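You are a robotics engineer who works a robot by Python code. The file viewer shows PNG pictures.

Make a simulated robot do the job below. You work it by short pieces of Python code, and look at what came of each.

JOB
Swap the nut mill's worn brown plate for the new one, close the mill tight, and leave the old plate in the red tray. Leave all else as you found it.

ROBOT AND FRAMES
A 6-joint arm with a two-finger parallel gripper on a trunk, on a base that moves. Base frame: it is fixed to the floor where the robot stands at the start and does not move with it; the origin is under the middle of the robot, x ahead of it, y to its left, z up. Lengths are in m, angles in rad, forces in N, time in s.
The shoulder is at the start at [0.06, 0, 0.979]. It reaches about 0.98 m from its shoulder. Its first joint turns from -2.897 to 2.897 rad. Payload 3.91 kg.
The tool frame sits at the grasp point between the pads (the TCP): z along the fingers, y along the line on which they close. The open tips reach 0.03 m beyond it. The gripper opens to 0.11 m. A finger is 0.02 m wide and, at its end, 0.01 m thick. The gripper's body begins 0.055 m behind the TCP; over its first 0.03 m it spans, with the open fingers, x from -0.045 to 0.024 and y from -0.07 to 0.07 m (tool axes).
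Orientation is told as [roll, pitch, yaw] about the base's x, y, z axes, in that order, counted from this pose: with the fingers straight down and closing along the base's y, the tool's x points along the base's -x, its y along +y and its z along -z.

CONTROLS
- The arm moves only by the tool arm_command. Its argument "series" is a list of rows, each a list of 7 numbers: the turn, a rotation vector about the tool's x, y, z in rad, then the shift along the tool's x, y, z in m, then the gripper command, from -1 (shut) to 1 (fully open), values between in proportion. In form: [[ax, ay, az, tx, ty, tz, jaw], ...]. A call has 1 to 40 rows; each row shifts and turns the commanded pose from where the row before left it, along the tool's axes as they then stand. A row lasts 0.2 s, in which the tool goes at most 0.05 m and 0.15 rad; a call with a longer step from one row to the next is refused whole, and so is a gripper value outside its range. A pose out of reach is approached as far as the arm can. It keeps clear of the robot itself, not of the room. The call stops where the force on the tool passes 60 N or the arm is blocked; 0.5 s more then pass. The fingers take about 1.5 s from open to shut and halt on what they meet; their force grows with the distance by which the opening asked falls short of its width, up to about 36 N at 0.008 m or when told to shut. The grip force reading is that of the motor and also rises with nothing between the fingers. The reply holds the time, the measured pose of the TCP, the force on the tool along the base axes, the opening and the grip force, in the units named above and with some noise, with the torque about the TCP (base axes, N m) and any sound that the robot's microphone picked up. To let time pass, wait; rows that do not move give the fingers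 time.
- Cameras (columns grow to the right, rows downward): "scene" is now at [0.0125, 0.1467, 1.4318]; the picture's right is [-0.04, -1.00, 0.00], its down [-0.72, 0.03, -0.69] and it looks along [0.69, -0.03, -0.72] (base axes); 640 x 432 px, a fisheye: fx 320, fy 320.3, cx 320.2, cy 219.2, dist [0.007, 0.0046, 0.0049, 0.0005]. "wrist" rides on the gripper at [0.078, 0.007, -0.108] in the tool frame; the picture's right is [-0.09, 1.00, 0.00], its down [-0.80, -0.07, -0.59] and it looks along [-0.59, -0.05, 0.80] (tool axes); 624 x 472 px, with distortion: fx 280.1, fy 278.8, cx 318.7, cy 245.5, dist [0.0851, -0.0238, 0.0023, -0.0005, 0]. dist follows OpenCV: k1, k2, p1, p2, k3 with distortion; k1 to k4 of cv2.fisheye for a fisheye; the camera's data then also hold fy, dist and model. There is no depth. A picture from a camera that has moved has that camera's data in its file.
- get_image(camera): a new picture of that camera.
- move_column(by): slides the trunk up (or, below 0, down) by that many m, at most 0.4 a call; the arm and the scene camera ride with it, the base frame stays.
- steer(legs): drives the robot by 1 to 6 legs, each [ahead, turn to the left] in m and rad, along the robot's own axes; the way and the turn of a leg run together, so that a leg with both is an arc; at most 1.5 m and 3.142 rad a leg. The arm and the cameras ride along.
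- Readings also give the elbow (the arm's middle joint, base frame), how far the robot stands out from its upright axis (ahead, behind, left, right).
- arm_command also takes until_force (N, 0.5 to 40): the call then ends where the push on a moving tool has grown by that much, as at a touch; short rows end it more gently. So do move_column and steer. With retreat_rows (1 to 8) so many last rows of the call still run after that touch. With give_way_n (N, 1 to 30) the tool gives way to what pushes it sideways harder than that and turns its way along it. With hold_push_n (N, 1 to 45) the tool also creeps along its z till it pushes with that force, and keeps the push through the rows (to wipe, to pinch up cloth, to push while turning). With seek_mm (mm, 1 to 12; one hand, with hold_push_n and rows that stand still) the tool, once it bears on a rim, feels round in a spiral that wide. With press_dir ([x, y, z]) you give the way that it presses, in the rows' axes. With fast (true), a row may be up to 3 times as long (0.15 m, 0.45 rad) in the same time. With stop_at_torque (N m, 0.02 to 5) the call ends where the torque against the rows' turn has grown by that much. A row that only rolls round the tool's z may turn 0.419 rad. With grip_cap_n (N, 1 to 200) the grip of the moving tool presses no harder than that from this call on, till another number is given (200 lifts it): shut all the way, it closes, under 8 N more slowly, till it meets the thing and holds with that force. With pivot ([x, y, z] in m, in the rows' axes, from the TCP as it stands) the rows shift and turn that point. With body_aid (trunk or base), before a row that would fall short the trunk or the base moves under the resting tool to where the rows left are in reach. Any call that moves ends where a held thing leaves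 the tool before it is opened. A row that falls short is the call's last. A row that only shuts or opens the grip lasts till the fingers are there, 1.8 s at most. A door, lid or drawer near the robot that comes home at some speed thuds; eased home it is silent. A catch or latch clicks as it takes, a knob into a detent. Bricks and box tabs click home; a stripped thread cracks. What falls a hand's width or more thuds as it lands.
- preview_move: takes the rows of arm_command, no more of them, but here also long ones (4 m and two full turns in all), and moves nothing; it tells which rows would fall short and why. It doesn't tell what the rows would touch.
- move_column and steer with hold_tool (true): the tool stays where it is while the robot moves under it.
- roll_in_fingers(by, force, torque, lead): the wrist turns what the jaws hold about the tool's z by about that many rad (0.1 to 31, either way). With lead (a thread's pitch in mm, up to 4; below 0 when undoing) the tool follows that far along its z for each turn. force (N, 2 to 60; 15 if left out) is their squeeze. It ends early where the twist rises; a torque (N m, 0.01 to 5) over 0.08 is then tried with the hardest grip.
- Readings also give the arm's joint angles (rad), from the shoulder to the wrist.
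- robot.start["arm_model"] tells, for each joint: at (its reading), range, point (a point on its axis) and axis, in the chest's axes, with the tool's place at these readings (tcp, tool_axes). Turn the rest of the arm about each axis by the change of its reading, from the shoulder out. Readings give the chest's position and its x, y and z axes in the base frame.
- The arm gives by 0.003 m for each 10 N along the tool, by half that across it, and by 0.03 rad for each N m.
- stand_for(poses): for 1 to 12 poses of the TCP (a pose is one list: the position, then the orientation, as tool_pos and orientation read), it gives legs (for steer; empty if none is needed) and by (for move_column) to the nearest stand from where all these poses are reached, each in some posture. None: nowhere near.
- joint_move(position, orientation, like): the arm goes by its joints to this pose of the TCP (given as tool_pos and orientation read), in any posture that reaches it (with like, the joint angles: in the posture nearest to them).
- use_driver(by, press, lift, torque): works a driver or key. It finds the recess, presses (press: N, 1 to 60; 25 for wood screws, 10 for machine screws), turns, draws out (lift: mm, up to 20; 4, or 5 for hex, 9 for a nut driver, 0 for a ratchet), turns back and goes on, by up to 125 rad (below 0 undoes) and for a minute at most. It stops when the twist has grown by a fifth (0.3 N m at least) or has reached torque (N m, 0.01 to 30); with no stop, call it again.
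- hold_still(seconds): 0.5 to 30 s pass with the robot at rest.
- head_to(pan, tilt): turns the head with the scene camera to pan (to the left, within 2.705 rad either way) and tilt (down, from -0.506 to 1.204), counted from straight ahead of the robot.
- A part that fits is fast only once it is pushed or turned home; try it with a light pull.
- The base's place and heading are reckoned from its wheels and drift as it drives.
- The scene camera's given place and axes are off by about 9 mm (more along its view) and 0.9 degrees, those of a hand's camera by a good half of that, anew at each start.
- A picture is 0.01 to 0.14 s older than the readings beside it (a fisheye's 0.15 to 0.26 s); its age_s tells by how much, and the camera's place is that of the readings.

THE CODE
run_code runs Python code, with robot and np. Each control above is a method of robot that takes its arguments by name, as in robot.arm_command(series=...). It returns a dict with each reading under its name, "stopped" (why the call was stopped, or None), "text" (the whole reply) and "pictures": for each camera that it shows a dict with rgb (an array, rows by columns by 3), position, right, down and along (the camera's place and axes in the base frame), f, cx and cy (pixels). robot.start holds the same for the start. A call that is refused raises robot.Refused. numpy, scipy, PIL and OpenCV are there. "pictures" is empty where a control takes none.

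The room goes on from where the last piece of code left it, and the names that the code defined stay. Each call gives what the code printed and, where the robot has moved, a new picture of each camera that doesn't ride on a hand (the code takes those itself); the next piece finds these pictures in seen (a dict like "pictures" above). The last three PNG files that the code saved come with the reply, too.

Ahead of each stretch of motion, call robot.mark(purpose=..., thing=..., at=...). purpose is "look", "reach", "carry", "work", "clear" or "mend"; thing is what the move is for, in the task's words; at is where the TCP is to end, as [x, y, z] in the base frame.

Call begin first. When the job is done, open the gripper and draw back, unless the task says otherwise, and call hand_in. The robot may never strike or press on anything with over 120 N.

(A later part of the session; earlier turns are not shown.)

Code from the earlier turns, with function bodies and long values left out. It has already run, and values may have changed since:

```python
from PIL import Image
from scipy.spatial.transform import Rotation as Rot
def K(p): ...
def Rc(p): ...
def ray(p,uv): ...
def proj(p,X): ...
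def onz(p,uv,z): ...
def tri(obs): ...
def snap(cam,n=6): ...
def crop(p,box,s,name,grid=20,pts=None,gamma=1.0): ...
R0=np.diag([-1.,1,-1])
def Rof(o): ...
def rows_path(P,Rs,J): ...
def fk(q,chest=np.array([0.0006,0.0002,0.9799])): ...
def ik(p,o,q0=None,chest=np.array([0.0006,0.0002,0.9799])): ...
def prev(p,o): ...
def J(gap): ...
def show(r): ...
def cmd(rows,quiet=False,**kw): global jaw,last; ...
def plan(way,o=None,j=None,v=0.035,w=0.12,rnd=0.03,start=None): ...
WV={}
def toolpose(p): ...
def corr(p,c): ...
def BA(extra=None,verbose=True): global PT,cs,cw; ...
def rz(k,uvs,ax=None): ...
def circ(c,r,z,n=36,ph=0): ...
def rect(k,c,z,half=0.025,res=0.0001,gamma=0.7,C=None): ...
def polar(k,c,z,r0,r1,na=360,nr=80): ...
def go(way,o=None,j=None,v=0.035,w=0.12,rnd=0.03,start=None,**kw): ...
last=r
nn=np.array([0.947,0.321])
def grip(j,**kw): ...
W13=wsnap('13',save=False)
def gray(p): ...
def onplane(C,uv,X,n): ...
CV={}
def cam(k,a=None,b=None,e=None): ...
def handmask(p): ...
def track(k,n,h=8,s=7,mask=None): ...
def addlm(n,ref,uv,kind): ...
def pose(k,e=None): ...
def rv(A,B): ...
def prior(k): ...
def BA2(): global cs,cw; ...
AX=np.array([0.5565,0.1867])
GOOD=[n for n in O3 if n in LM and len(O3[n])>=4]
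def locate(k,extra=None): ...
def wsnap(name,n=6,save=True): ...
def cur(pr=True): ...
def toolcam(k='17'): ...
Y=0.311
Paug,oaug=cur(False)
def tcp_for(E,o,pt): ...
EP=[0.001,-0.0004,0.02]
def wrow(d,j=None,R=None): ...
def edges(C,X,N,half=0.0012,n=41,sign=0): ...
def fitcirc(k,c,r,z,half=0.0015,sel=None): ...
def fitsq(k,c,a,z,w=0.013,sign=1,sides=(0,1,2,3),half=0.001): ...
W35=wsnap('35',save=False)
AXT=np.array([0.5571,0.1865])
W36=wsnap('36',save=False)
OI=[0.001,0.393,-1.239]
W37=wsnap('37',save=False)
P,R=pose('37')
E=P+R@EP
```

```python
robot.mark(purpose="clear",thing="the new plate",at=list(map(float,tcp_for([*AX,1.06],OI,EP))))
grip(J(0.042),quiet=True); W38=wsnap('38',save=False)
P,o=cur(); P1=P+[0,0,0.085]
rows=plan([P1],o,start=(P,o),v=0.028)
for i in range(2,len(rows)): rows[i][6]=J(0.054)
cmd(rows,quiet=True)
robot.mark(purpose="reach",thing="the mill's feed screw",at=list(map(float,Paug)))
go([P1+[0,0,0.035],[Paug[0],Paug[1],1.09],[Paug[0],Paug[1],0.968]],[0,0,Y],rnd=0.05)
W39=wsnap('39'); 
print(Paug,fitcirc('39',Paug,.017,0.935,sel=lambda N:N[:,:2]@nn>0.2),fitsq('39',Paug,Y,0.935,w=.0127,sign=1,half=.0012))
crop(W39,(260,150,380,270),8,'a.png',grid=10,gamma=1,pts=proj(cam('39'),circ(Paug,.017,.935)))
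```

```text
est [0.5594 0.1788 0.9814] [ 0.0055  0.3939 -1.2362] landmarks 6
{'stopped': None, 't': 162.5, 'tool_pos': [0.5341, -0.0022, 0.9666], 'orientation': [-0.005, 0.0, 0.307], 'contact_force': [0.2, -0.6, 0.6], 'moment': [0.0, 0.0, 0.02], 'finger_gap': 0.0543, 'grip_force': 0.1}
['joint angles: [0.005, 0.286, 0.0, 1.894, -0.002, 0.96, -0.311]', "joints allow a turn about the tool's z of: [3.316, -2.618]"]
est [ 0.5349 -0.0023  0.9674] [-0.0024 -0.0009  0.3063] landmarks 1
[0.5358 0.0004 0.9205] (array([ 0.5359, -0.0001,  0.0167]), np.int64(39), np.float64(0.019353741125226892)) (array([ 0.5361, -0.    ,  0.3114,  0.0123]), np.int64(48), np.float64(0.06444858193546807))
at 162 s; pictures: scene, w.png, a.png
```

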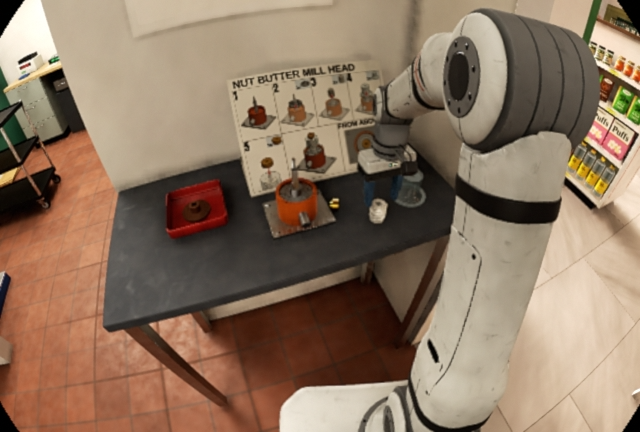

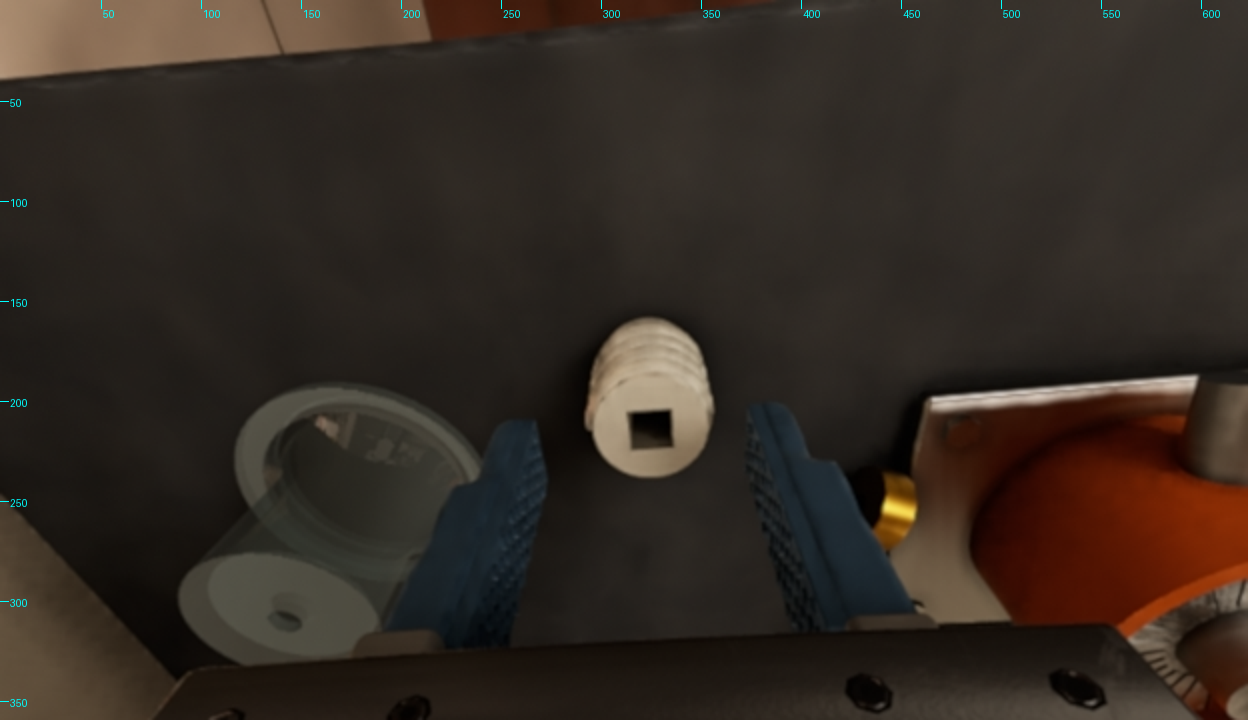

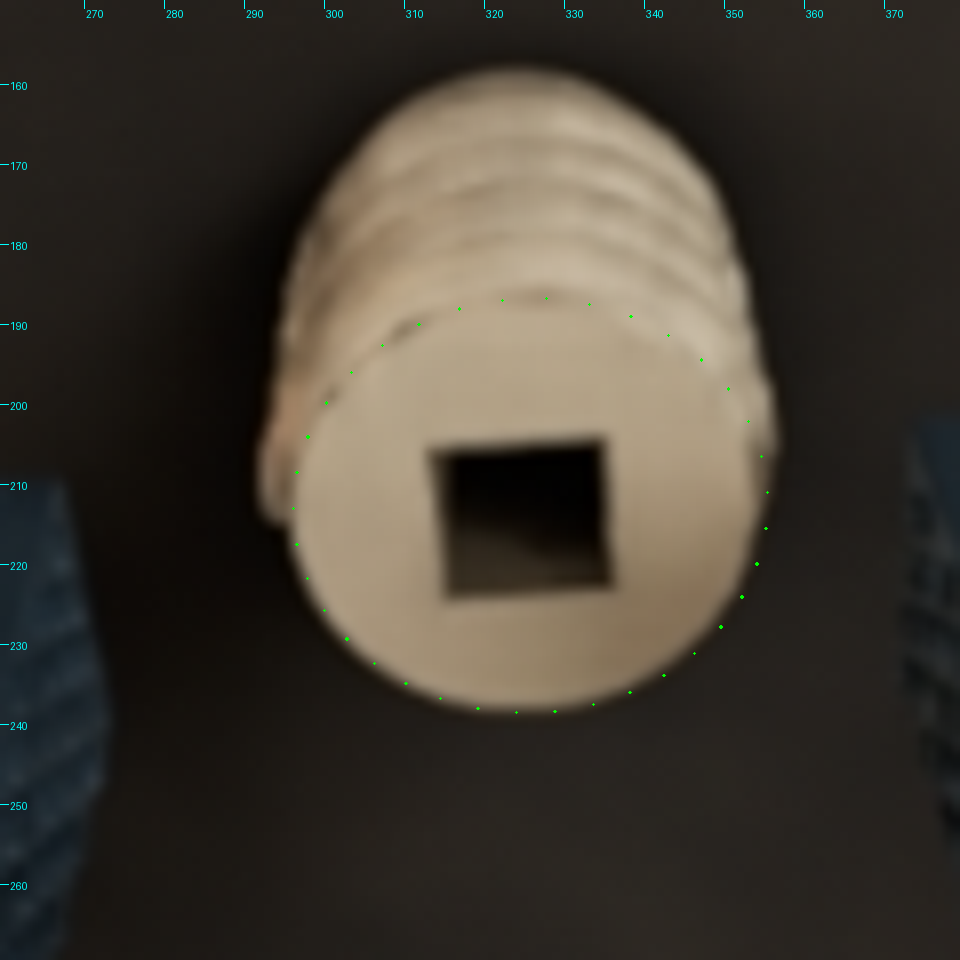

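```python
go([[0.5358,0.0003,0.958],[0.5358,0.0003,0.9205]],[0,0,Y],v=0.014)
grip(J(0.028)); W40=wsnap('40',save=False)
def held_aug(k):
    P,R=pose(k); c=P+R@[0,0,-0.0145]; yw=Rot.from_matrix(R@R0).as_euler('xyz')[2]
    a=fitcirc(k,c,.0168,c[2],sel=lambda N:N[:,:2]@nn>0.2)[0]; b=fitsq(k,c,yw,c[2],w=.0125,sign=1,half=.0008)[0]
    print(k,'circ',a,R.T@(np.r_[a[:2],c[2]]-P),'sq',b,R.T@(np.r_[b[:2],c[2]]-P),'dyaw',b[2]-yw)
held_aug('20');held_aug('21');held_aug('40')
robot.mark(purpose="carry",thing="the mill's feed screw",at=[*AX,1.006])
if last['grip_force']>20:
    go([[0.5358,0.0003,1.11],[*AX,1.12],[*AX,1.09]],[0,0,Y],rnd=0.07,v=0.033)
    W41=wsnap('41',save=False); held_aug('41')
    crop(W41,(260,140,380,300),6,'a.png',grid=10,gamma=.8,pts=proj(cam('41'),[PT['stud']]))
```

```text
{'stopped': None, 't': 163.9, 'tool_pos': [0.5338, 0.0001, 0.9204], 'orientation': [0.0, -0.002, 0.313], 'contact_force': [0.3, -0.2, 0.7], 'moment': [-0.01, 0.01, 0.0], 'finger_gap': 0.0543, 'grip_force': 0.0}
['joint angles: [0.0, 0.349, 0.0, 1.946, -0.002, 0.845, -0.312]', "joints allow a turn about the tool's z of: [3.316, -2.618]"]
est [0.535  0.0002 0.9211] [-0.0014 -0.0014  0.3134] landmarks 1
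{'stopped': None, 't': 164.6, 'tool_pos': [0.534, 0.0001, 0.9201], 'orientation': [0.0, -0.002, 0.313], 'contact_force': [0.5, 0.2, 0.0], 'moment': [0.02, 0.0, 0.04], 'finger_gap': 0.0362, 'grip_force': 28.0}
['mean force: [-0.15, -0.08, 0.18]', 'joint angles: [0.0, 0.349, 0.0, 1.946, -0.003, 0.843, -0.312]', "joints allow a turn about the tool's z of: [3.316, -2.618]"]
20 circ [0.5576 0.1866 0.0165] [-0.0008 -0.0004 -0.0145] sq [0.551  0.1846 0.2676 0.0125] [ 0.0062 -0.0003 -0.0145] dyaw -0.045103642824164236
21 circ [0.5368 0.0002 0.0166] [-0.001  -0.0005 -0.0145] sq [0.5396 0.0015 0.2882 0.012 ] [-0.004  -0.0002 -0.0145] dyaw -0.01913431924578185
40 circ [ 0.536  -0.0002  0.0165] [-0.0006 -0.0005 -0.0145] sq [ 0.536  -0.0001  0.3172  0.0125] [-0.0006 -0.0004 -0.0145] dyaw 0.0032167486271155177
{'stopped': None, 't': 168.1, 'tool_pos': [0.5574, 0.1858, 1.0895], 'orientation': [0.0, -0.001, 0.313], 'contact_force': [-0.2, -0.1, 0.2], 'moment': [0.0, 0.0, 0.03], 'finger_gap': 0.0361, 'grip_force': 35.8}
['joint angles: [-0.358, 0.321, 0.0, 1.491, -0.002, 1.328, 0.044]', "joints allow a turn about the tool's z of: [2.967, -2.967]"]
est [0.5575 0.1857 1.0907] [-0.0022 -0.0009  0.3153] landmarks 10
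41 circ [0.558  0.1855 0.0164] [-0.0005 -0.0004 -0.0145] sq [0.5582 0.1855 0.3142 0.0126] [-0.0006 -0.0005 -0.0145] dyaw -0.0011522143981352873
at 168 s; pictures: scene, a.png
```

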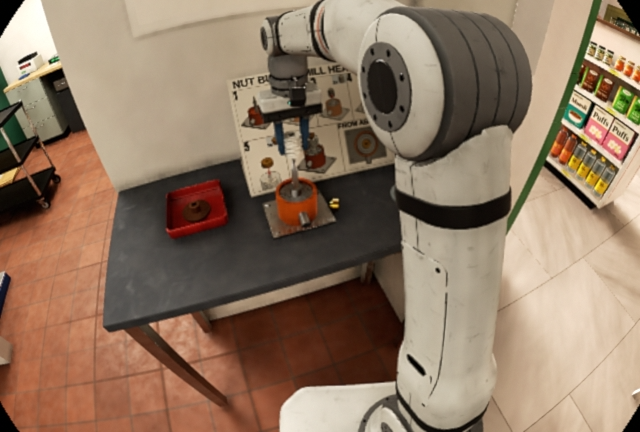

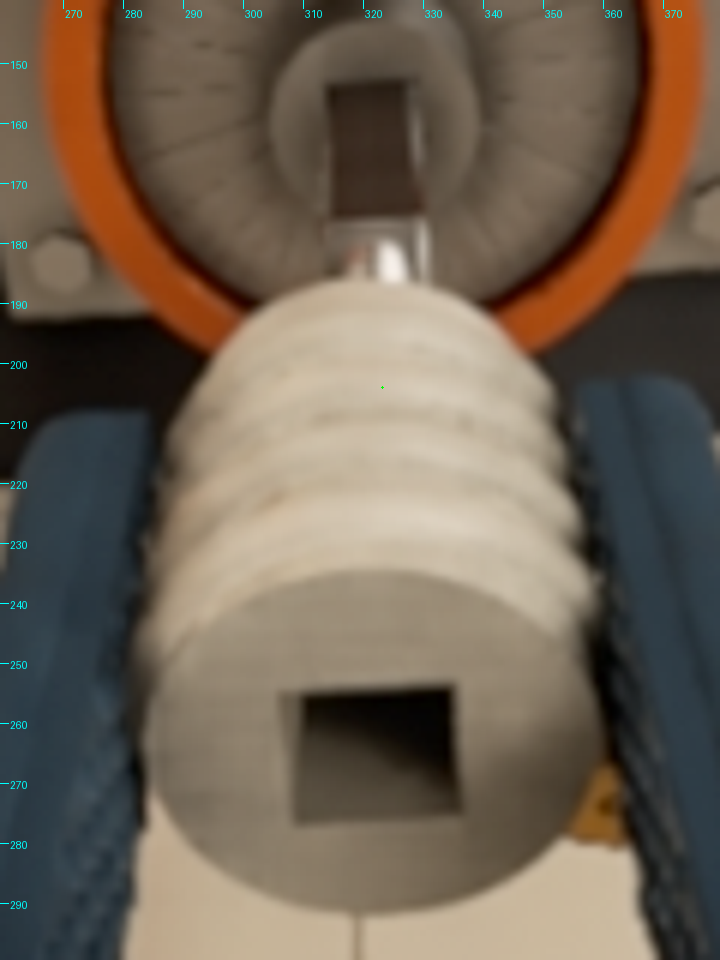

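```python
TA=np.array([0.5561,0.1868])
r=go([[*TA,1.087],[*TA,1.058]],[0,-0.001,0.313],v=0.006,rnd=0.002,until_force=3)
W42=wsnap('42',save=False); held_aug('42')
```

```text
{'stopped': None, 't': 170.0, 'tool_pos': [0.555, 0.1878, 1.055], 'orientation': [0.002, 0.007, 0.304], 'contact_force': [0.3, -0.7, 0.2], 'moment': [0.01, 0.05, -0.01], 'finger_gap': 0.0361, 'grip_force': 35.6}
['joint angles: [-0.363, 0.339, 0.0, 1.559, 0.002, 1.251, 0.056]', "joints allow a turn about the tool's z of: [2.967, -2.967]"]
est [0.5556 0.1879 1.0572] [0.0008 0.0074 0.3063] landmarks 8
42 circ [0.5562 0.1876 0.0164] [-0.0004 -0.0004 -0.0145] sq [0.5564 0.1877 0.3047 0.0125] [-0.0006 -0.0004 -0.0145] dyaw -0.0015627017236954366
at 170 s; pictures: scene
```

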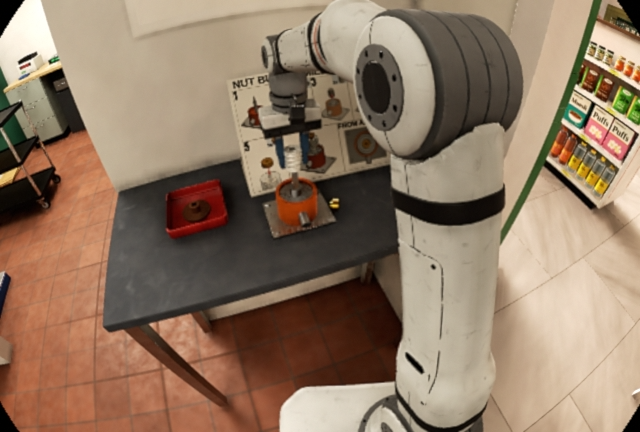

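```python
TA=np.array([0.5559,0.1869])
r=go([[*TA,1.0555],[*TA,1.001]],[0.001,0.003,0.311],v=0.0045,rnd=0.001,until_force=6)
W43=wsnap('43',save=False)
crop(W43,(240,150,400,320),6,'a.png',grid=10,gamma=.8,pts=proj(cam('43'),np.r_[circ(AX,.017,1.021),[PT['stud']]]))
```

```text
{'stopped': "stopped in row 17: the force on the tool changed by as much as was asked; the commanded pose now lies on the row's line, as far along as the tool got", 't': 174.0, 'tool_pos': [0.5559, 0.1873, 1.0054], 'orientation': [0.006, -0.002, 0.316], 'contact_force': [0.2, -0.2, 1.5], 'moment': [-0.01, 0.01, 0.01], 'finger_gap': 0.0361, 'grip_force': 35.9}
['joint angles: [-0.36, 0.372, 0.0, 1.651, 0.005, 1.117, 0.04]', "joints allow a turn about the tool's z of: [2.967, -2.967]", "stopped in row 17: the force on the tool changed by as much as was asked; the commanded pose now lies on the row's line, as far along as the tool got"]
est [0.5562 0.187  1.0068] [ 0.005  -0.0018  0.3166] landmarks 4
at 174 s; pictures: scene, a.png
```

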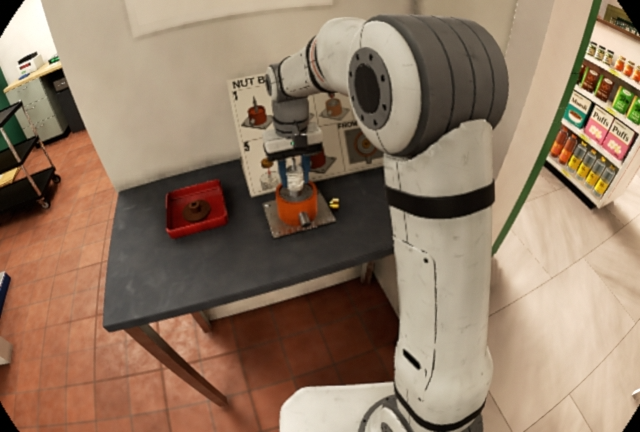

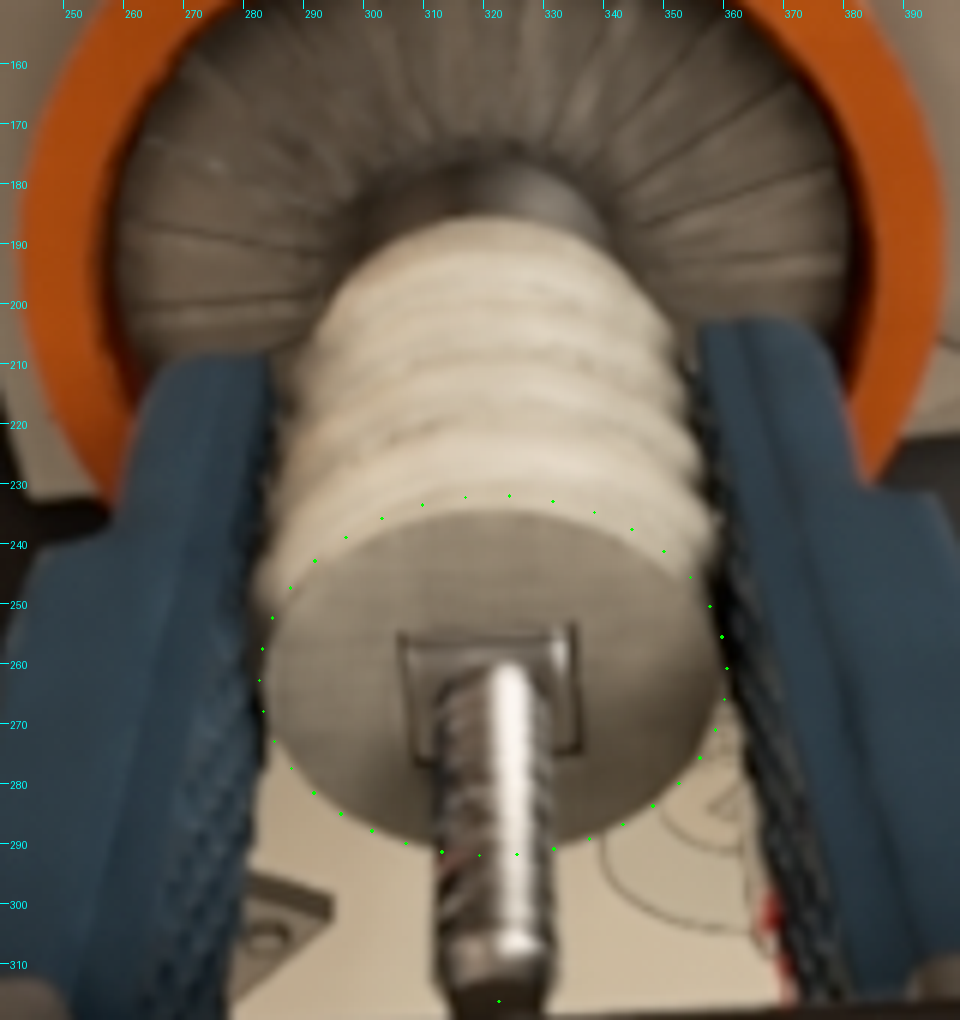

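```python
robot.mark(purpose="clear",thing="the mill's feed screw",at=[*AX,1.08])
grip(J(0.054),quiet=True)
WV['15']['q']=np.array([0.169,0.494,0,1.632,0.003,1.016,-0.501]); locate('15'); Pcov=pose('15')[0]; print(Pcov)
robot.mark(purpose="reach",thing="the mill's clear cover",at=list(map(float,Pcov)))
go([[*AX,1.115],[Pcov[0],Pcov[1],1.08],[Pcov[0],Pcov[1],0.99]],[0,0,0.33],j=J(0.072),rnd=0.05,v=0.036)
W44=wsnap('44',save=False)
print(fitcirc('44',Pcov,.0275,0.959,sel=lambda N:N[:,:2]@nn>0.1),fitcirc('44',Pcov,.0465,0.891,sel=lambda N:N[:,:2]@nn<0.2))
crop(W44,(230,90,410,280),5,'a.png',grid=10,gamma=1,pts=proj(cam('44'),np.r_[circ(Pcov,.0275,.959),circ(Pcov,.0465,.891)]))
```

```text
[ 0.6098 -0.0925  0.9462]
{'stopped': None, 't': 178.6, 'tool_pos': [0.6083, -0.0932, 0.9871], 'orientation': [0.002, 0.003, 0.322], 'contact_force': [0.0, 0.4, 0.0], 'moment': [-0.02, -0.01, -0.01], 'finger_gap': 0.0719, 'grip_force': 0.1}
['joint angles: [0.169, 0.449, 0.0, 1.581, 0.0, 1.114, -0.494]', "joints allow a turn about the tool's z of: [3.491, -2.443]"]
est [ 0.6083 -0.0929  0.9888] [0.0012 0.002  0.3235] landmarks 1
(array([ 0.6109, -0.0935,  0.0274]), np.int64(42), np.float64(0.02123832070918298)) (array([ 0.6128, -0.093 ,  0.0477]), np.int64(51), np.float64(0.07848227149000186))
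at 179 s; pictures: scene, a.png
```

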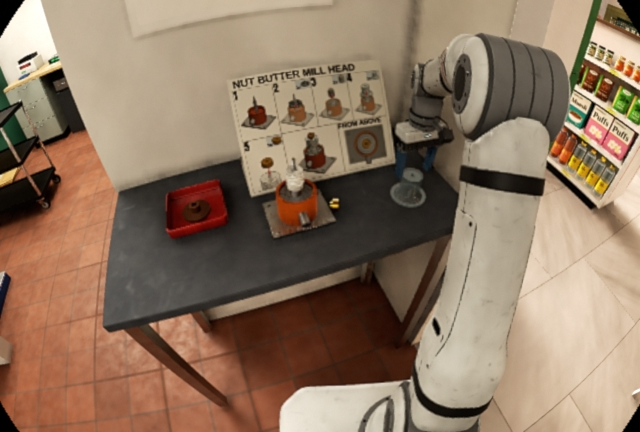

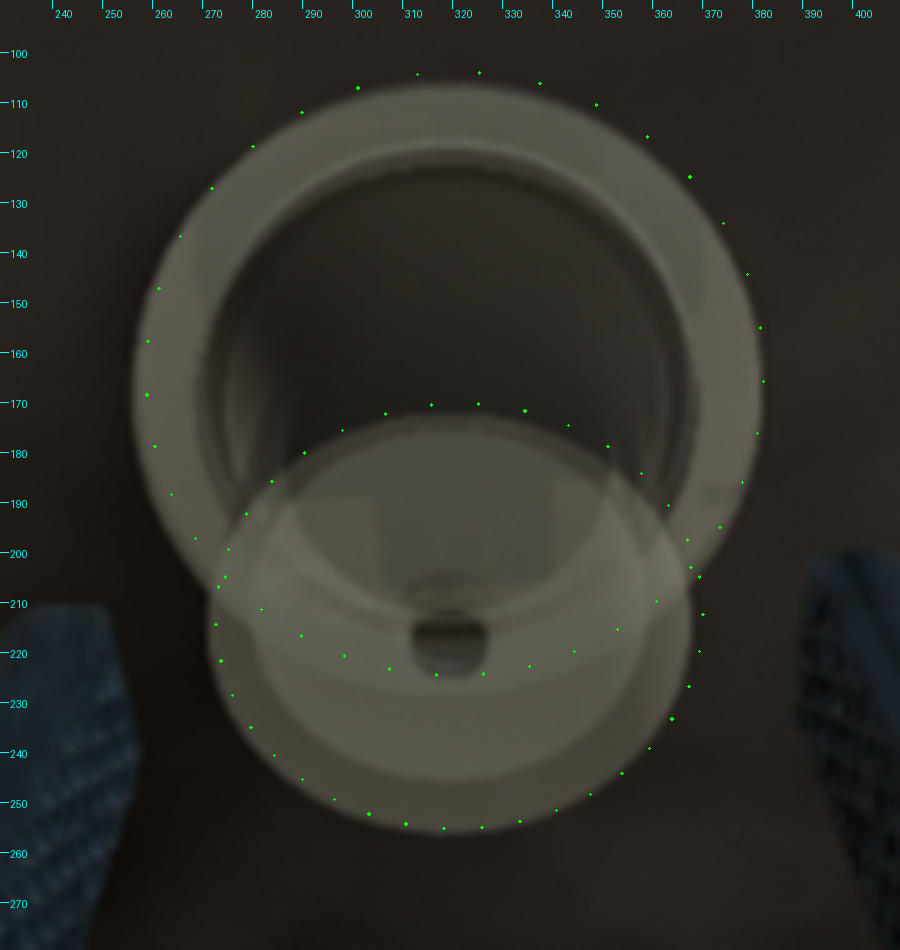

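```python
go([[0.6102,-0.0932,0.98],[0.6102,-0.0932,0.946]],[0,0,0.33],v=0.014)
grip(J(0.047)); W45=wsnap('45',save=False)
def held_cov(k):
    P,R=pose(k); c=P+R@[-.001,-.0004,-0.0128]
    a=fitcirc(k,c,.0275,c[2],sel=lambda N:np.abs(N[:,:2]@nn)>0.3)
    print(k,'circ',a,R.T@(np.r_[a[0][:2],c[2]]-P))
for k in ('13','14','15','45'): held_cov(k)
robot.mark(purpose="carry",thing="the mill's clear cover",at=[*AX,1.015])
if last['grip_force']>18:
    go([[0.6102,-0.0932,1.125],[*AX,1.14],[*AX,1.112]],[0,0,0.33],rnd=0.08,v=0.034)
    W46=wsnap('46',save=False); held_cov('46')
    crop(W46,(230,100,410,320),5,'a.png',grid=10,gamma=.8,pts=proj(cam('46'),[PT['stud']]))
```

```text
{'stopped': None, 't': 179.8, 'tool_pos': [0.6104, -0.0921, 0.9445], 'orientation': [0.0, 0.003, 0.334], 'contact_force': [-0.1, 0.8, -0.2], 'moment': [0.01, 0.03, -0.02], 'finger_gap': 0.0719, 'grip_force': 0.0}
['joint angles: [0.166, 0.496, 0.0, 1.628, 0.0, 1.021, -0.499]', "joints allow a turn about the tool's z of: [3.491, -2.443]"]
est [ 0.6103 -0.0914  0.9461] [0.0011 0.0032 0.3335] landmarks 1
{'stopped': None, 't': 181.0, 'tool_pos': [0.6098, -0.0916, 0.9473], 'orientation': [0.0, -0.001, 0.331], 'contact_force': [-0.9, 0.7, 1.0], 'moment': [-0.02, 0.01, 0.0], 'finger_gap': 0.0534, 'grip_force': 28.6}
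['mean force: [0.08, -0.16, 0.38]', 'joint angles: [0.168, 0.49, 0.0, 1.634, 0.002, 1.016, -0.501]', "joints allow a turn about the tool's z of: [3.491, -2.443]"]
13 circ (array([0.5588, 0.1862, 0.0277]), np.int64(42), np.float64(0.07966579271845992)) [-0.0017 -0.0005 -0.0128]
14 circ (array([0.5583, 0.1867, 0.0277]), np.int64(43), np.float64(0.06952520780092314)) [-0.0017 -0.0005 -0.0128]
15 circ (array([ 0.6118, -0.0924,  0.0278]), np.int64(44), np.float64(0.015002373902546148)) [-0.0019 -0.0005 -0.0128]
45 circ (array([ 0.6102, -0.0919,  0.0272]), np.int64(55), np.float64(0.06272532298454495)) [-0.0006 -0.0004 -0.0128]
{'stopped': None, 't': 185.1, 'tool_pos': [0.5579, 0.1849, 1.1108], 'orientation': [0.0, -0.001, 0.331], 'contact_force': [0.6, 0.2, -0.9], 'moment': [0.01, -0.02, 0.04], 'finger_gap': 0.0534, 'grip_force': 28.5}
['joint angles: [-0.356, 0.314, 0.0, 1.445, 0.0, 1.381, 0.023]', "joints allow a turn about the tool's z of: [2.967, -2.967]"]
est [0.5581 0.1854 1.111 ] [-0.0006 -0.0018  0.3342] landmarks 9
46 circ (array([0.5586, 0.1852, 0.0272]), np.int64(49), np.float64(0.11196188980798147)) [-0.0004 -0.0004 -0.0128]
at 185 s; pictures: scene, a.png
```

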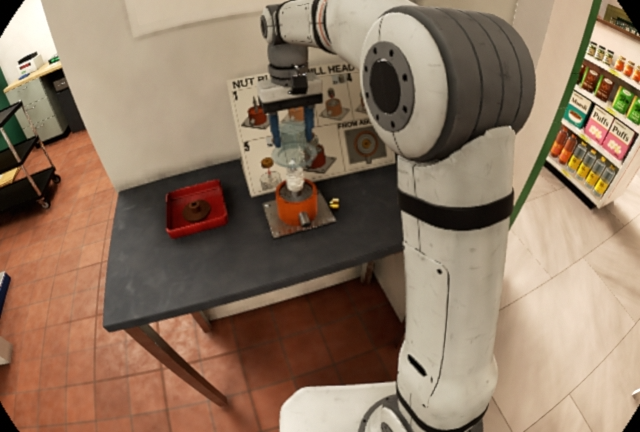

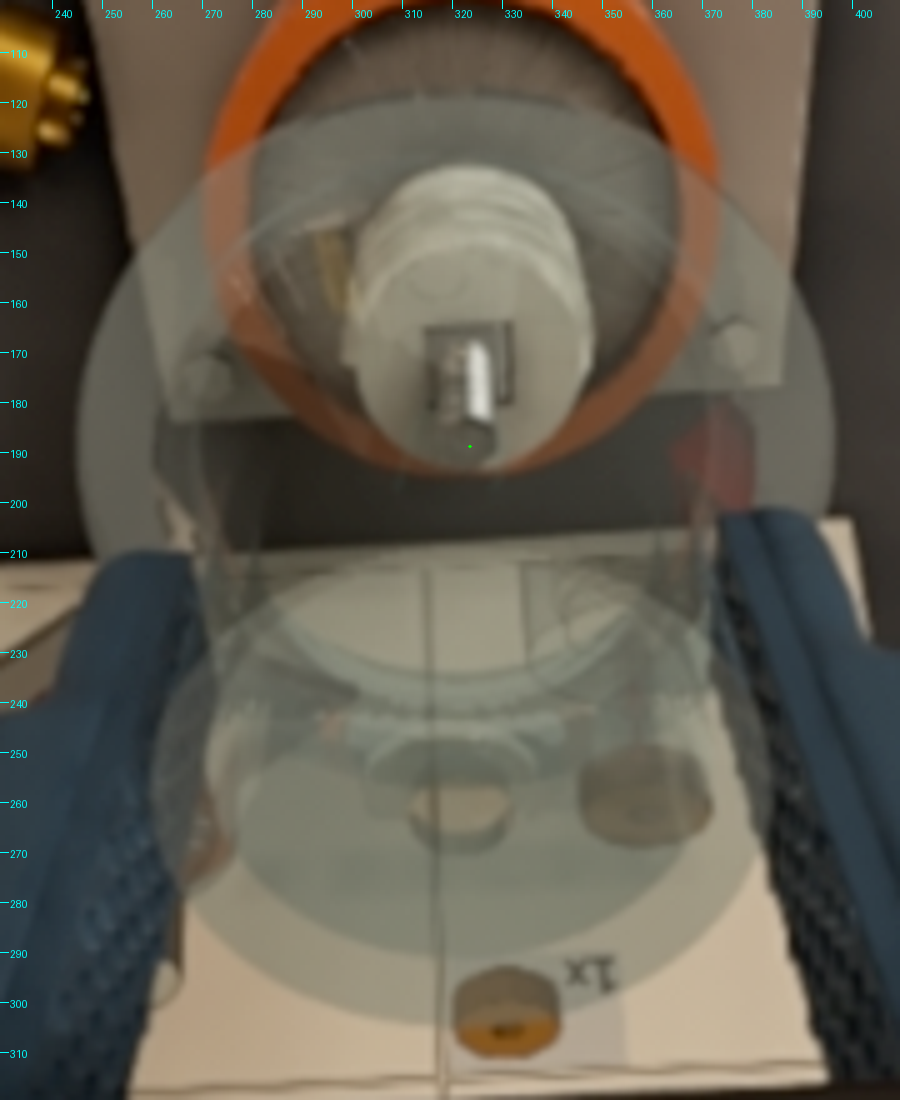

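```python
TC=np.array([0.5571,0.1864])
r=go([[*TC,1.10],[*TC,1.047]],[0,-0.001,0.332],v=0.012,rnd=0.005)
W47=wsnap('47',save=False); held_cov('47'); P,R=pose('47')
crop(W47,(280,215,360,285),11,'a.png',grid=10,gamma=.8,pts=proj(cam('47'),[PT['stud'],[*AX,P[2]+0.014]]))
```

```text
{'stopped': None, 't': 186.9, 'tool_pos': [0.5575, 0.1866, 1.0464], 'orientation': [0.0, -0.001, 0.331], 'contact_force': [0.4, -0.2, -0.5], 'moment': [-0.01, 0.01, -0.01], 'finger_gap': 0.0534, 'grip_force': 28.3}
['joint angles: [-0.358, 0.344, 0.0, 1.578, 0.0, 1.218, 0.024]', "joints allow a turn about the tool's z of: [2.967, -2.967]"]
est [0.5582 0.1859 1.0465] [ 0.0002 -0.001   0.3345] landmarks 9
47 circ (array([0.5588, 0.1857, 0.0271]), np.int64(53), np.float64(0.06810710770997416)) [-0.0006 -0.0004 -0.0128]
at 187 s; pictures: scene, a.png
```

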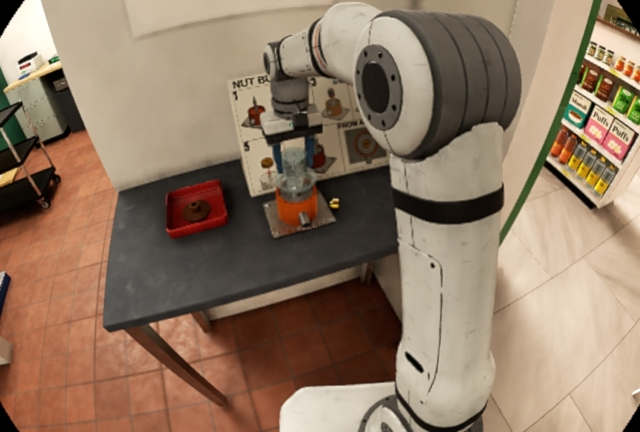

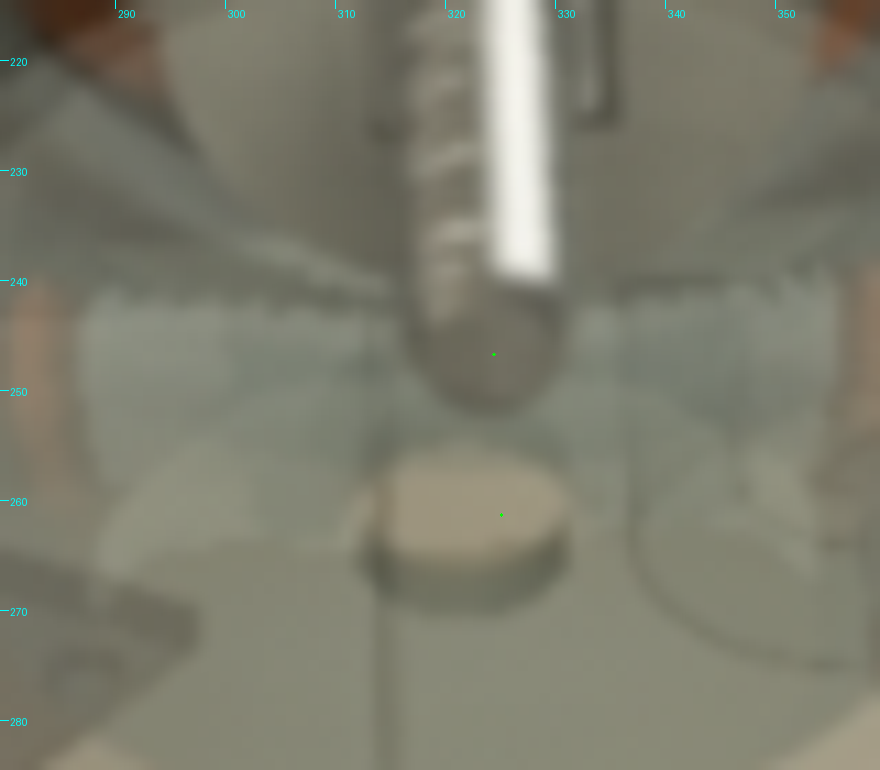

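```python
TC=np.array([0.5571,0.1868])
r=go([[*TC,1.0445],[*TC,1.009]],[0,-0.001,0.334],v=0.004,rnd=0.001,until_force=6)
W48=wsnap('48',save=False); held_cov('48'); P,R=pose('48')
crop(W48,(220,110,420,320),4,'a.png',grid=10,gamma=.8)
crop(W13,(220,110,420,320),4,'b.png',grid=10,gamma=.8)
```

```text
{'stopped': "stopped in row 13: the force on the tool changed by as much as was asked; the commanded pose now lies on the row's line, as far along as the tool got", 't': 189.9, 'tool_pos': [0.5565, 0.1873, 1.0161], 'orientation': [0.0, -0.001, 0.331], 'contact_force': [-0.3, -0.9, 0.9], 'moment': [0.0, -0.07, 0.01], 'finger_gap': 0.0534, 'grip_force': 28.8}
['joint angles: [-0.361, 0.363, 0.0, 1.635, 0.0, 1.141, 0.028]', "joints allow a turn about the tool's z of: [2.967, -2.967]", "stopped in row 13: the force on the tool changed by as much as was asked; the commanded pose now lies on the row's line, as far along as the tool got"]
est [0.5561 0.1875 1.0167] [-0.0002 -0.0018  0.3345] landmarks 6
48 circ (array([0.5568, 0.1874, 0.0271]), np.int64(54), np.float64(0.10139981455815905)) [-0.0006 -0.0003 -0.0128]
at 190 s; pictures: scene, a.png, b.png
```

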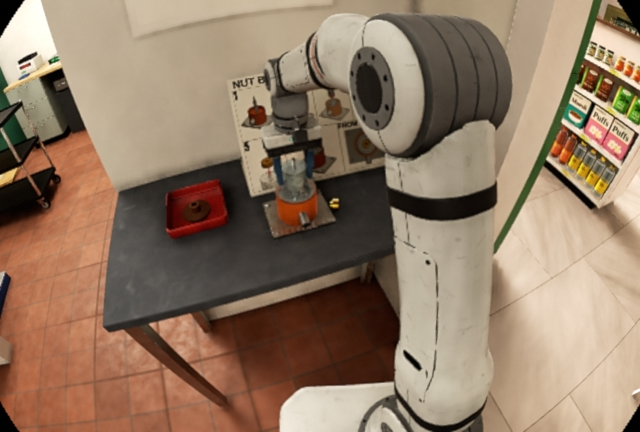

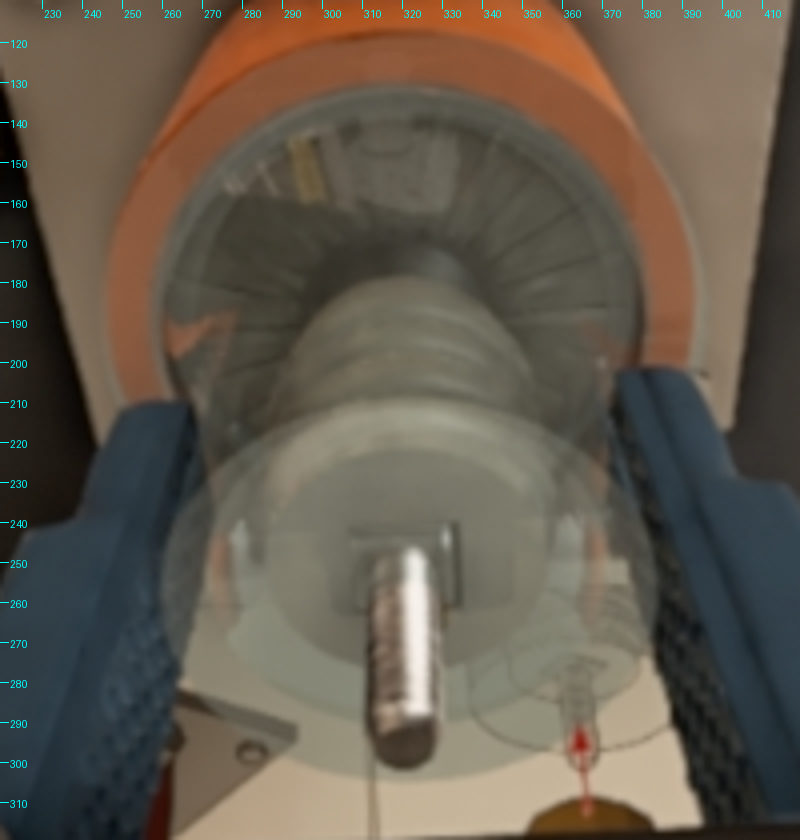

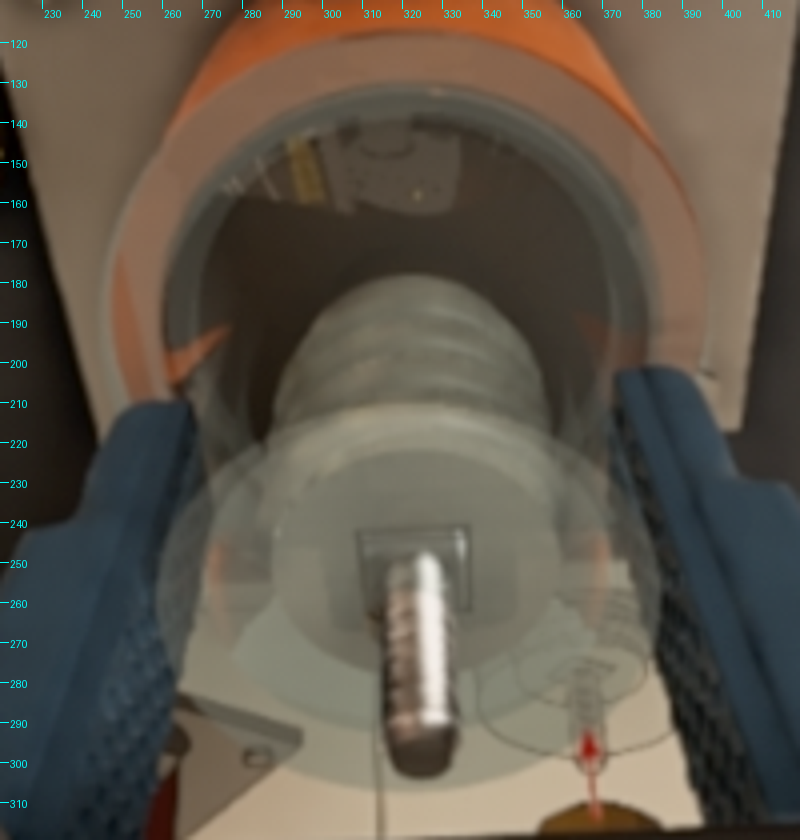

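```python
def nutmodel(C,a,up_=np.array([0,0,1.]),h=0.012,ph=np.pi/12):
    a=np.array(a,float); e1=np.cross(up_,a); e1/=np.linalg.norm(e1); e2=np.cross(a,e1)
    t=np.arange(12)*np.pi/6+ph; ring=np.outer(np.cos(t),e1)+np.outer(np.sin(t),e2)
    return np.r_[C-a*h/2+.016*ring,C+a*h/2+.016*ring,C+a*(h/2+.005)+.009*ring,[C-a*h/2]]
def tile(ks,M,half=32,s=6,name='a.png',gamma=.55):
    ims=[]
    for k in ks:
        uv=proj(cam(k),M); c=uv.mean(0).astype(int)
        crop(WV[k] if k!='S' else snap('scene'),(c[0]-half,c[1]-half,c[0]+half,c[1]+half),s,'/tmp/t.bmp',grid=10,pts=uv,gamma=gamma); ims.append(np.array(Image.open('/tmp/t.bmp')))
    n=(len(ims)+1)//2
    Image.fromarray(np.vstack([np.hstack(ims[:n]),np.hstack(ims[n:])])).save(name)
H=onz(cam('10'),(233,170.3),0.9042); print(H)
e=onz(cam('11'),[(210,117.5),(225,122)],0.919); print(e,np.arctan2(*(e[1]-e[0])[[1,0]]),np.linalg.norm(e[1]-e[0]))
an=1.52; av=np.array([np.cos(an),np.sin(an),0]); NC=H+av*.006
tile(['10','12','48','28','21','43'],nutmodel(NC,av))
```

```text
[0.5667 0.0897 0.9042]
[[0.5557 0.0921 0.919 ]
 [0.5559 0.1042 0.919 ]] 1.5492729154838838 0.012149510081825013
at 190 s; pictures: a.png
```

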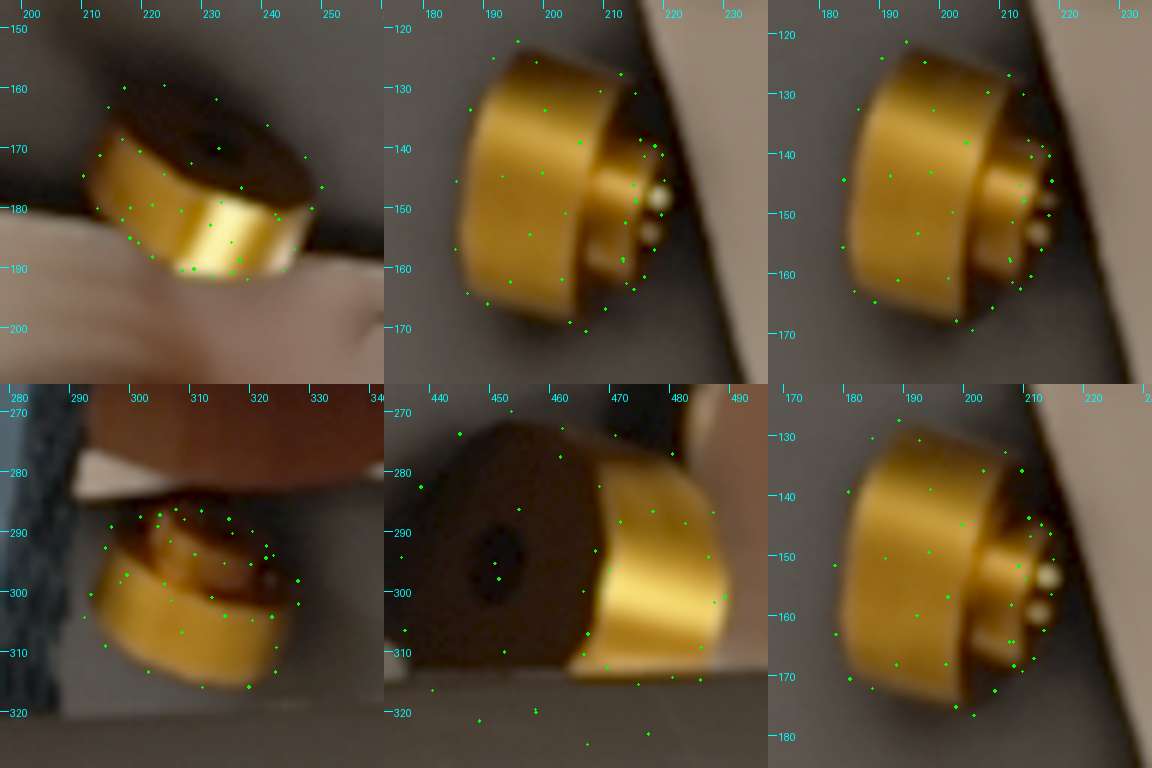

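```python
an=1.535; NC=np.array([0.5669,0.0958,0.9042]); GP=np.array([0.0015,-0.0004,0.012])
A_=np.radians(42); OG=[0,-A_,an]
q,e=ik(tcp_for(NC,OG,GP),OG,[-.1,.5,0,1.7,.6,1.1,-1.5]); print(q,e)
for yw in (1.53,1.9,2.3,2.7):
    o=[0,np.pi/2-A_,yw]
    for z in (1.09,1.046): print(yw,z,ik(tcp_for([*AX,z],o,GP),o,[-.6,.4,0,1.6,-.8,1.2,-1.2]))
```

```text
[ 0.0963  0.4994  0.      1.8983  0.8973  1.0245 -2.2292] 3.872223375278594e-11
1.53 1.09 (array([-0.607 ,  0.5617,  0.    ,  1.2847, -0.6585,  1.8227, -0.9147]), np.float64(6.9296790528028396e-12))
1.53 1.046 (array([-0.607 ,  0.5888, -0.    ,  1.3604, -0.6451,  1.741 , -0.8509]), np.float64(3.2092557690525193e-12))
1.9 1.09 (array([-0.6545,  0.4237, -0.    ,  1.5072, -0.7813,  1.5572, -1.0905]), np.float64(9.585740756712369e-09))
1.9 1.046 (array([-0.6545,  0.4581,  0.    ,  1.5773, -0.7851,  1.4831, -1.0167]), np.float64(1.632797068966141e-15))
2.3 1.09 (array([-0.6704,  0.2697, -0.    ,  1.7353, -0.9   ,  1.2438, -1.2739]), np.float64(1.5051115909159307e-10))
2.3 1.046 (array([-0.6704,  0.3111,  0.    ,  1.8037, -0.9329,  1.177 , -1.1809]), np.float64(6.758148485275228e-10))
2.7 1.09 (array([-0.6319,  0.1248, -0.    ,  1.9283, -0.9902,  0.8963, -1.4916]), np.float64(2.763900219804327e-13))
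2.7 1.046 (array([-0.6319,  0.1722, -0.    ,  1.998 , -1.0759,  0.8362, -1.3595]), np.float64(3.534672554650342e-13))
at 190 s; pictures: none, as the robot has not moved
```

```python
robot.mark(purpose="clear",thing="the mill's clear cover",at=[*AX,1.085])
P,o=cur(False); jaw=J(0.066)
cmd([[0,0,0,0,0,0,jaw]]+plan([[P[0],P[1],1.085]],o,start=(P,o),v=0.028),quiet=True)
W49=wsnap('49',save=False)
robot.mark(purpose="mend",thing="the fallen brass nut (pick up)",at=list(map(float,tcp_for(NC,OG,GP))))
go([[0.56,0.07,1.09],tcp_for(NC+[0,-0.016,0.032],OG,GP)],OG,j=J(0.046),rnd=0.06)
W50=wsnap('50'); av=np.array([np.cos(an),np.sin(an),0])
crop(W50,(260,150,380,270),8,'a.png',grid=10,gamma=.5,pts=proj(cam('50'),np.r_[nutmodel(NC,av),[PT['pA'],PT['pD']]]))
```

```text
{'stopped': None, 't': 195.3, 'tool_pos': [0.5654, 0.0716, 0.9458], 'orientation': [0.005, -0.73, 1.531], 'contact_force': [-0.2, 1.1, 0.1], 'moment': [-0.02, -0.03, 0.0], 'finger_gap': 0.0454, 'grip_force': 0.0}
['joint angles: [0.127, 0.45, 0.0, 1.869, 0.843, 1.093, -2.171]', "joints allow a turn about the tool's z of: [5.061, -0.698]"]
est [0.5648 0.0723 0.9466] [ 0.0059 -0.729   1.5319] landmarks 1
at 195 s; pictures: scene, w.png, a.png
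```

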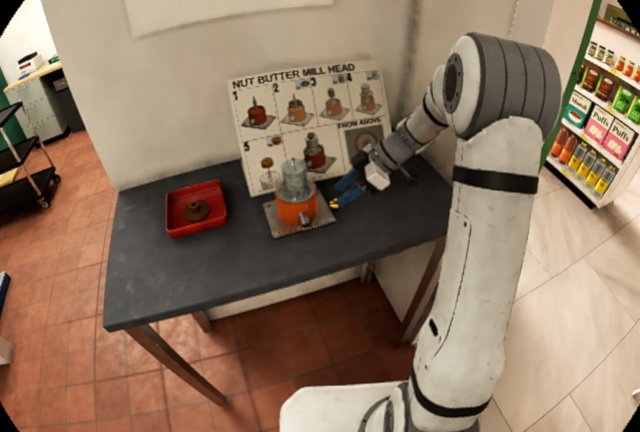

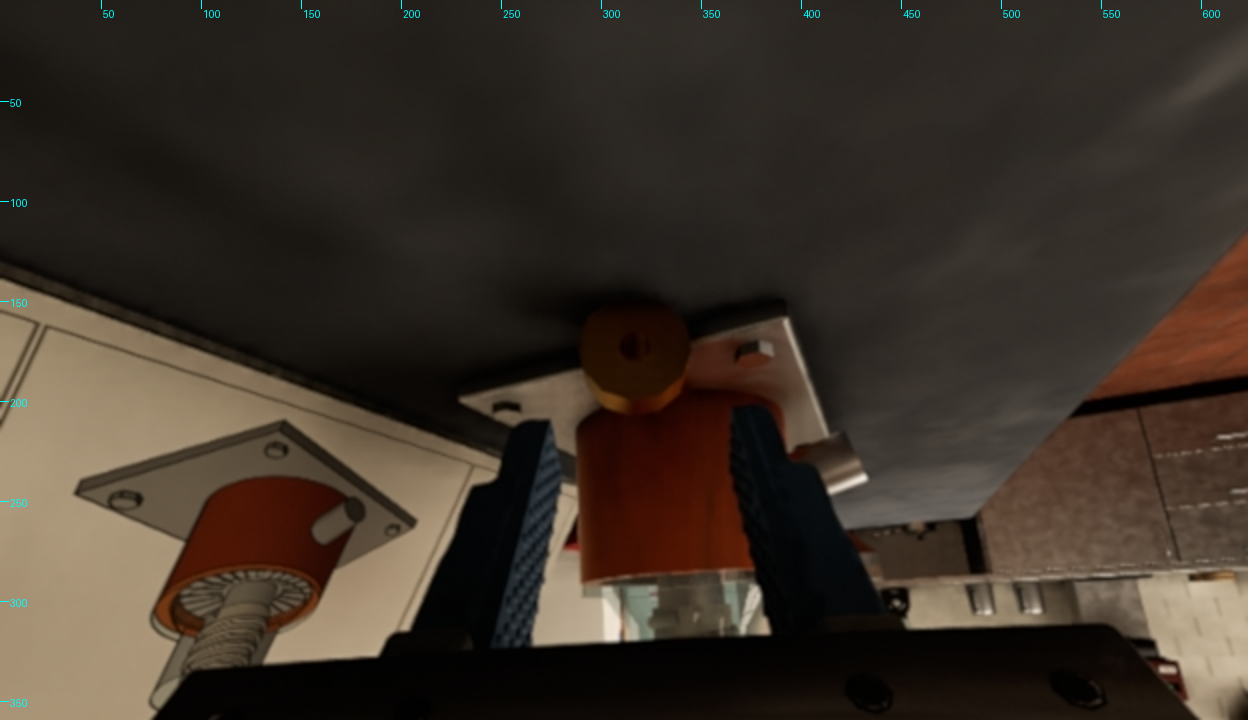

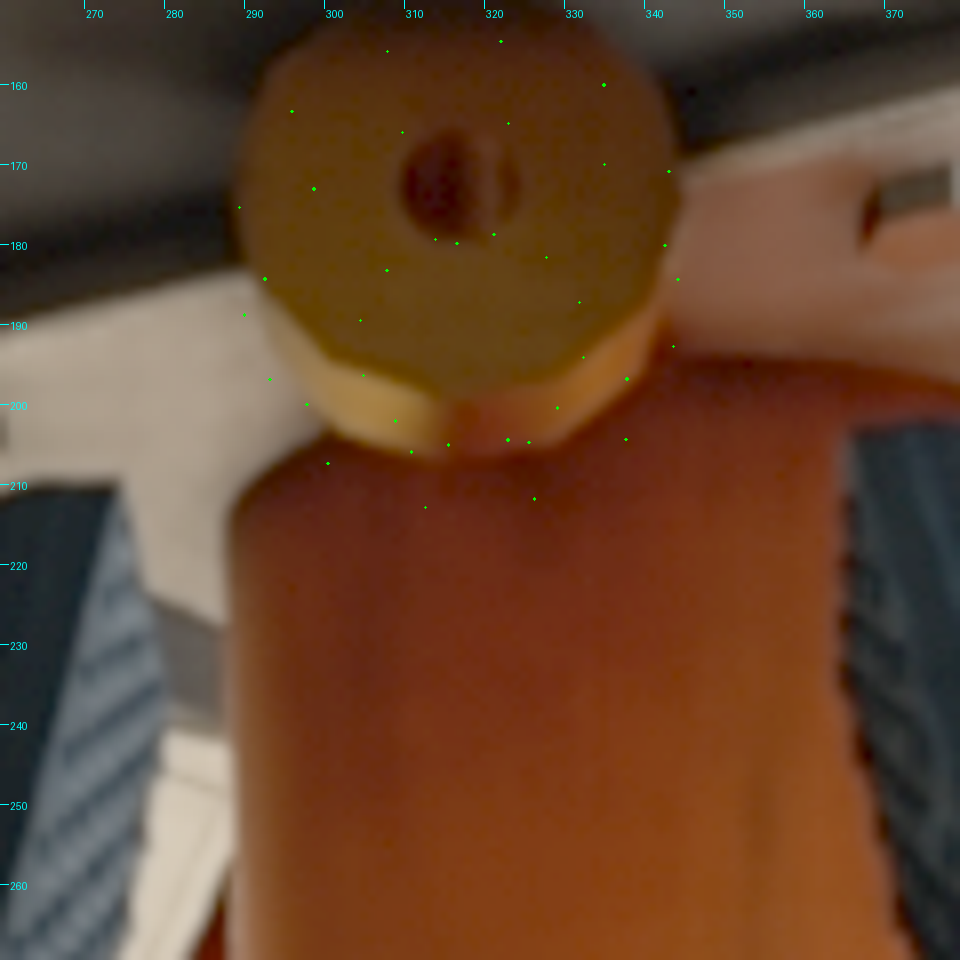

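```python
_prior=prior; DZ=0.008
def prior(k):
    e=_prior(k); R=toolpose(WV[k])[1]; e[:3]+=DZ*(R[:,2]+[0,0,1]); return e
for DZ in (0.0,0.005,0.008,0.011):
    out=[]
    for k in ('24','25','28','29','34','35','36','38','50'):
        n=locate(k); out.append(np.r_[n,(CV[k]-prior(k))*1e3])
    out=np.array(out); print(DZ,np.round(out[:-1].mean(0),2),np.round(out[-1],2))
DZ=0.008; CV['50']=prior('50')
crop(W50,(120,130,420,290),4,'a.png',grid=10,gamma=.5,pts=proj(cam('50'),np.r_[nutmodel(NC,av),[PT[n] for n in GOOD+['bA','bD']]]))
```

```text
0.0 [ 8.12 -0.6   2.27  0.47  0.41 -0.39  0.02] [1. 0. 0. 0. 0. 0. 0.]
0.005 [ 8.   -0.05  0.49  0.13  0.16 -0.55 -0.04] [1. 0. 0. 0. 0. 0. 0.]
0.008 [ 8.    0.26 -0.54 -0.07 -0.16 -0.7  -0.25] [1. 0. 0. 0. 0. 0. 0.]
0.011 [ 8.25  0.56 -1.6  -0.25 -0.37 -0.86 -0.42] [1. 0. 0. 0. 0. 0. 0.]
at 195 s; pictures: a.png
```

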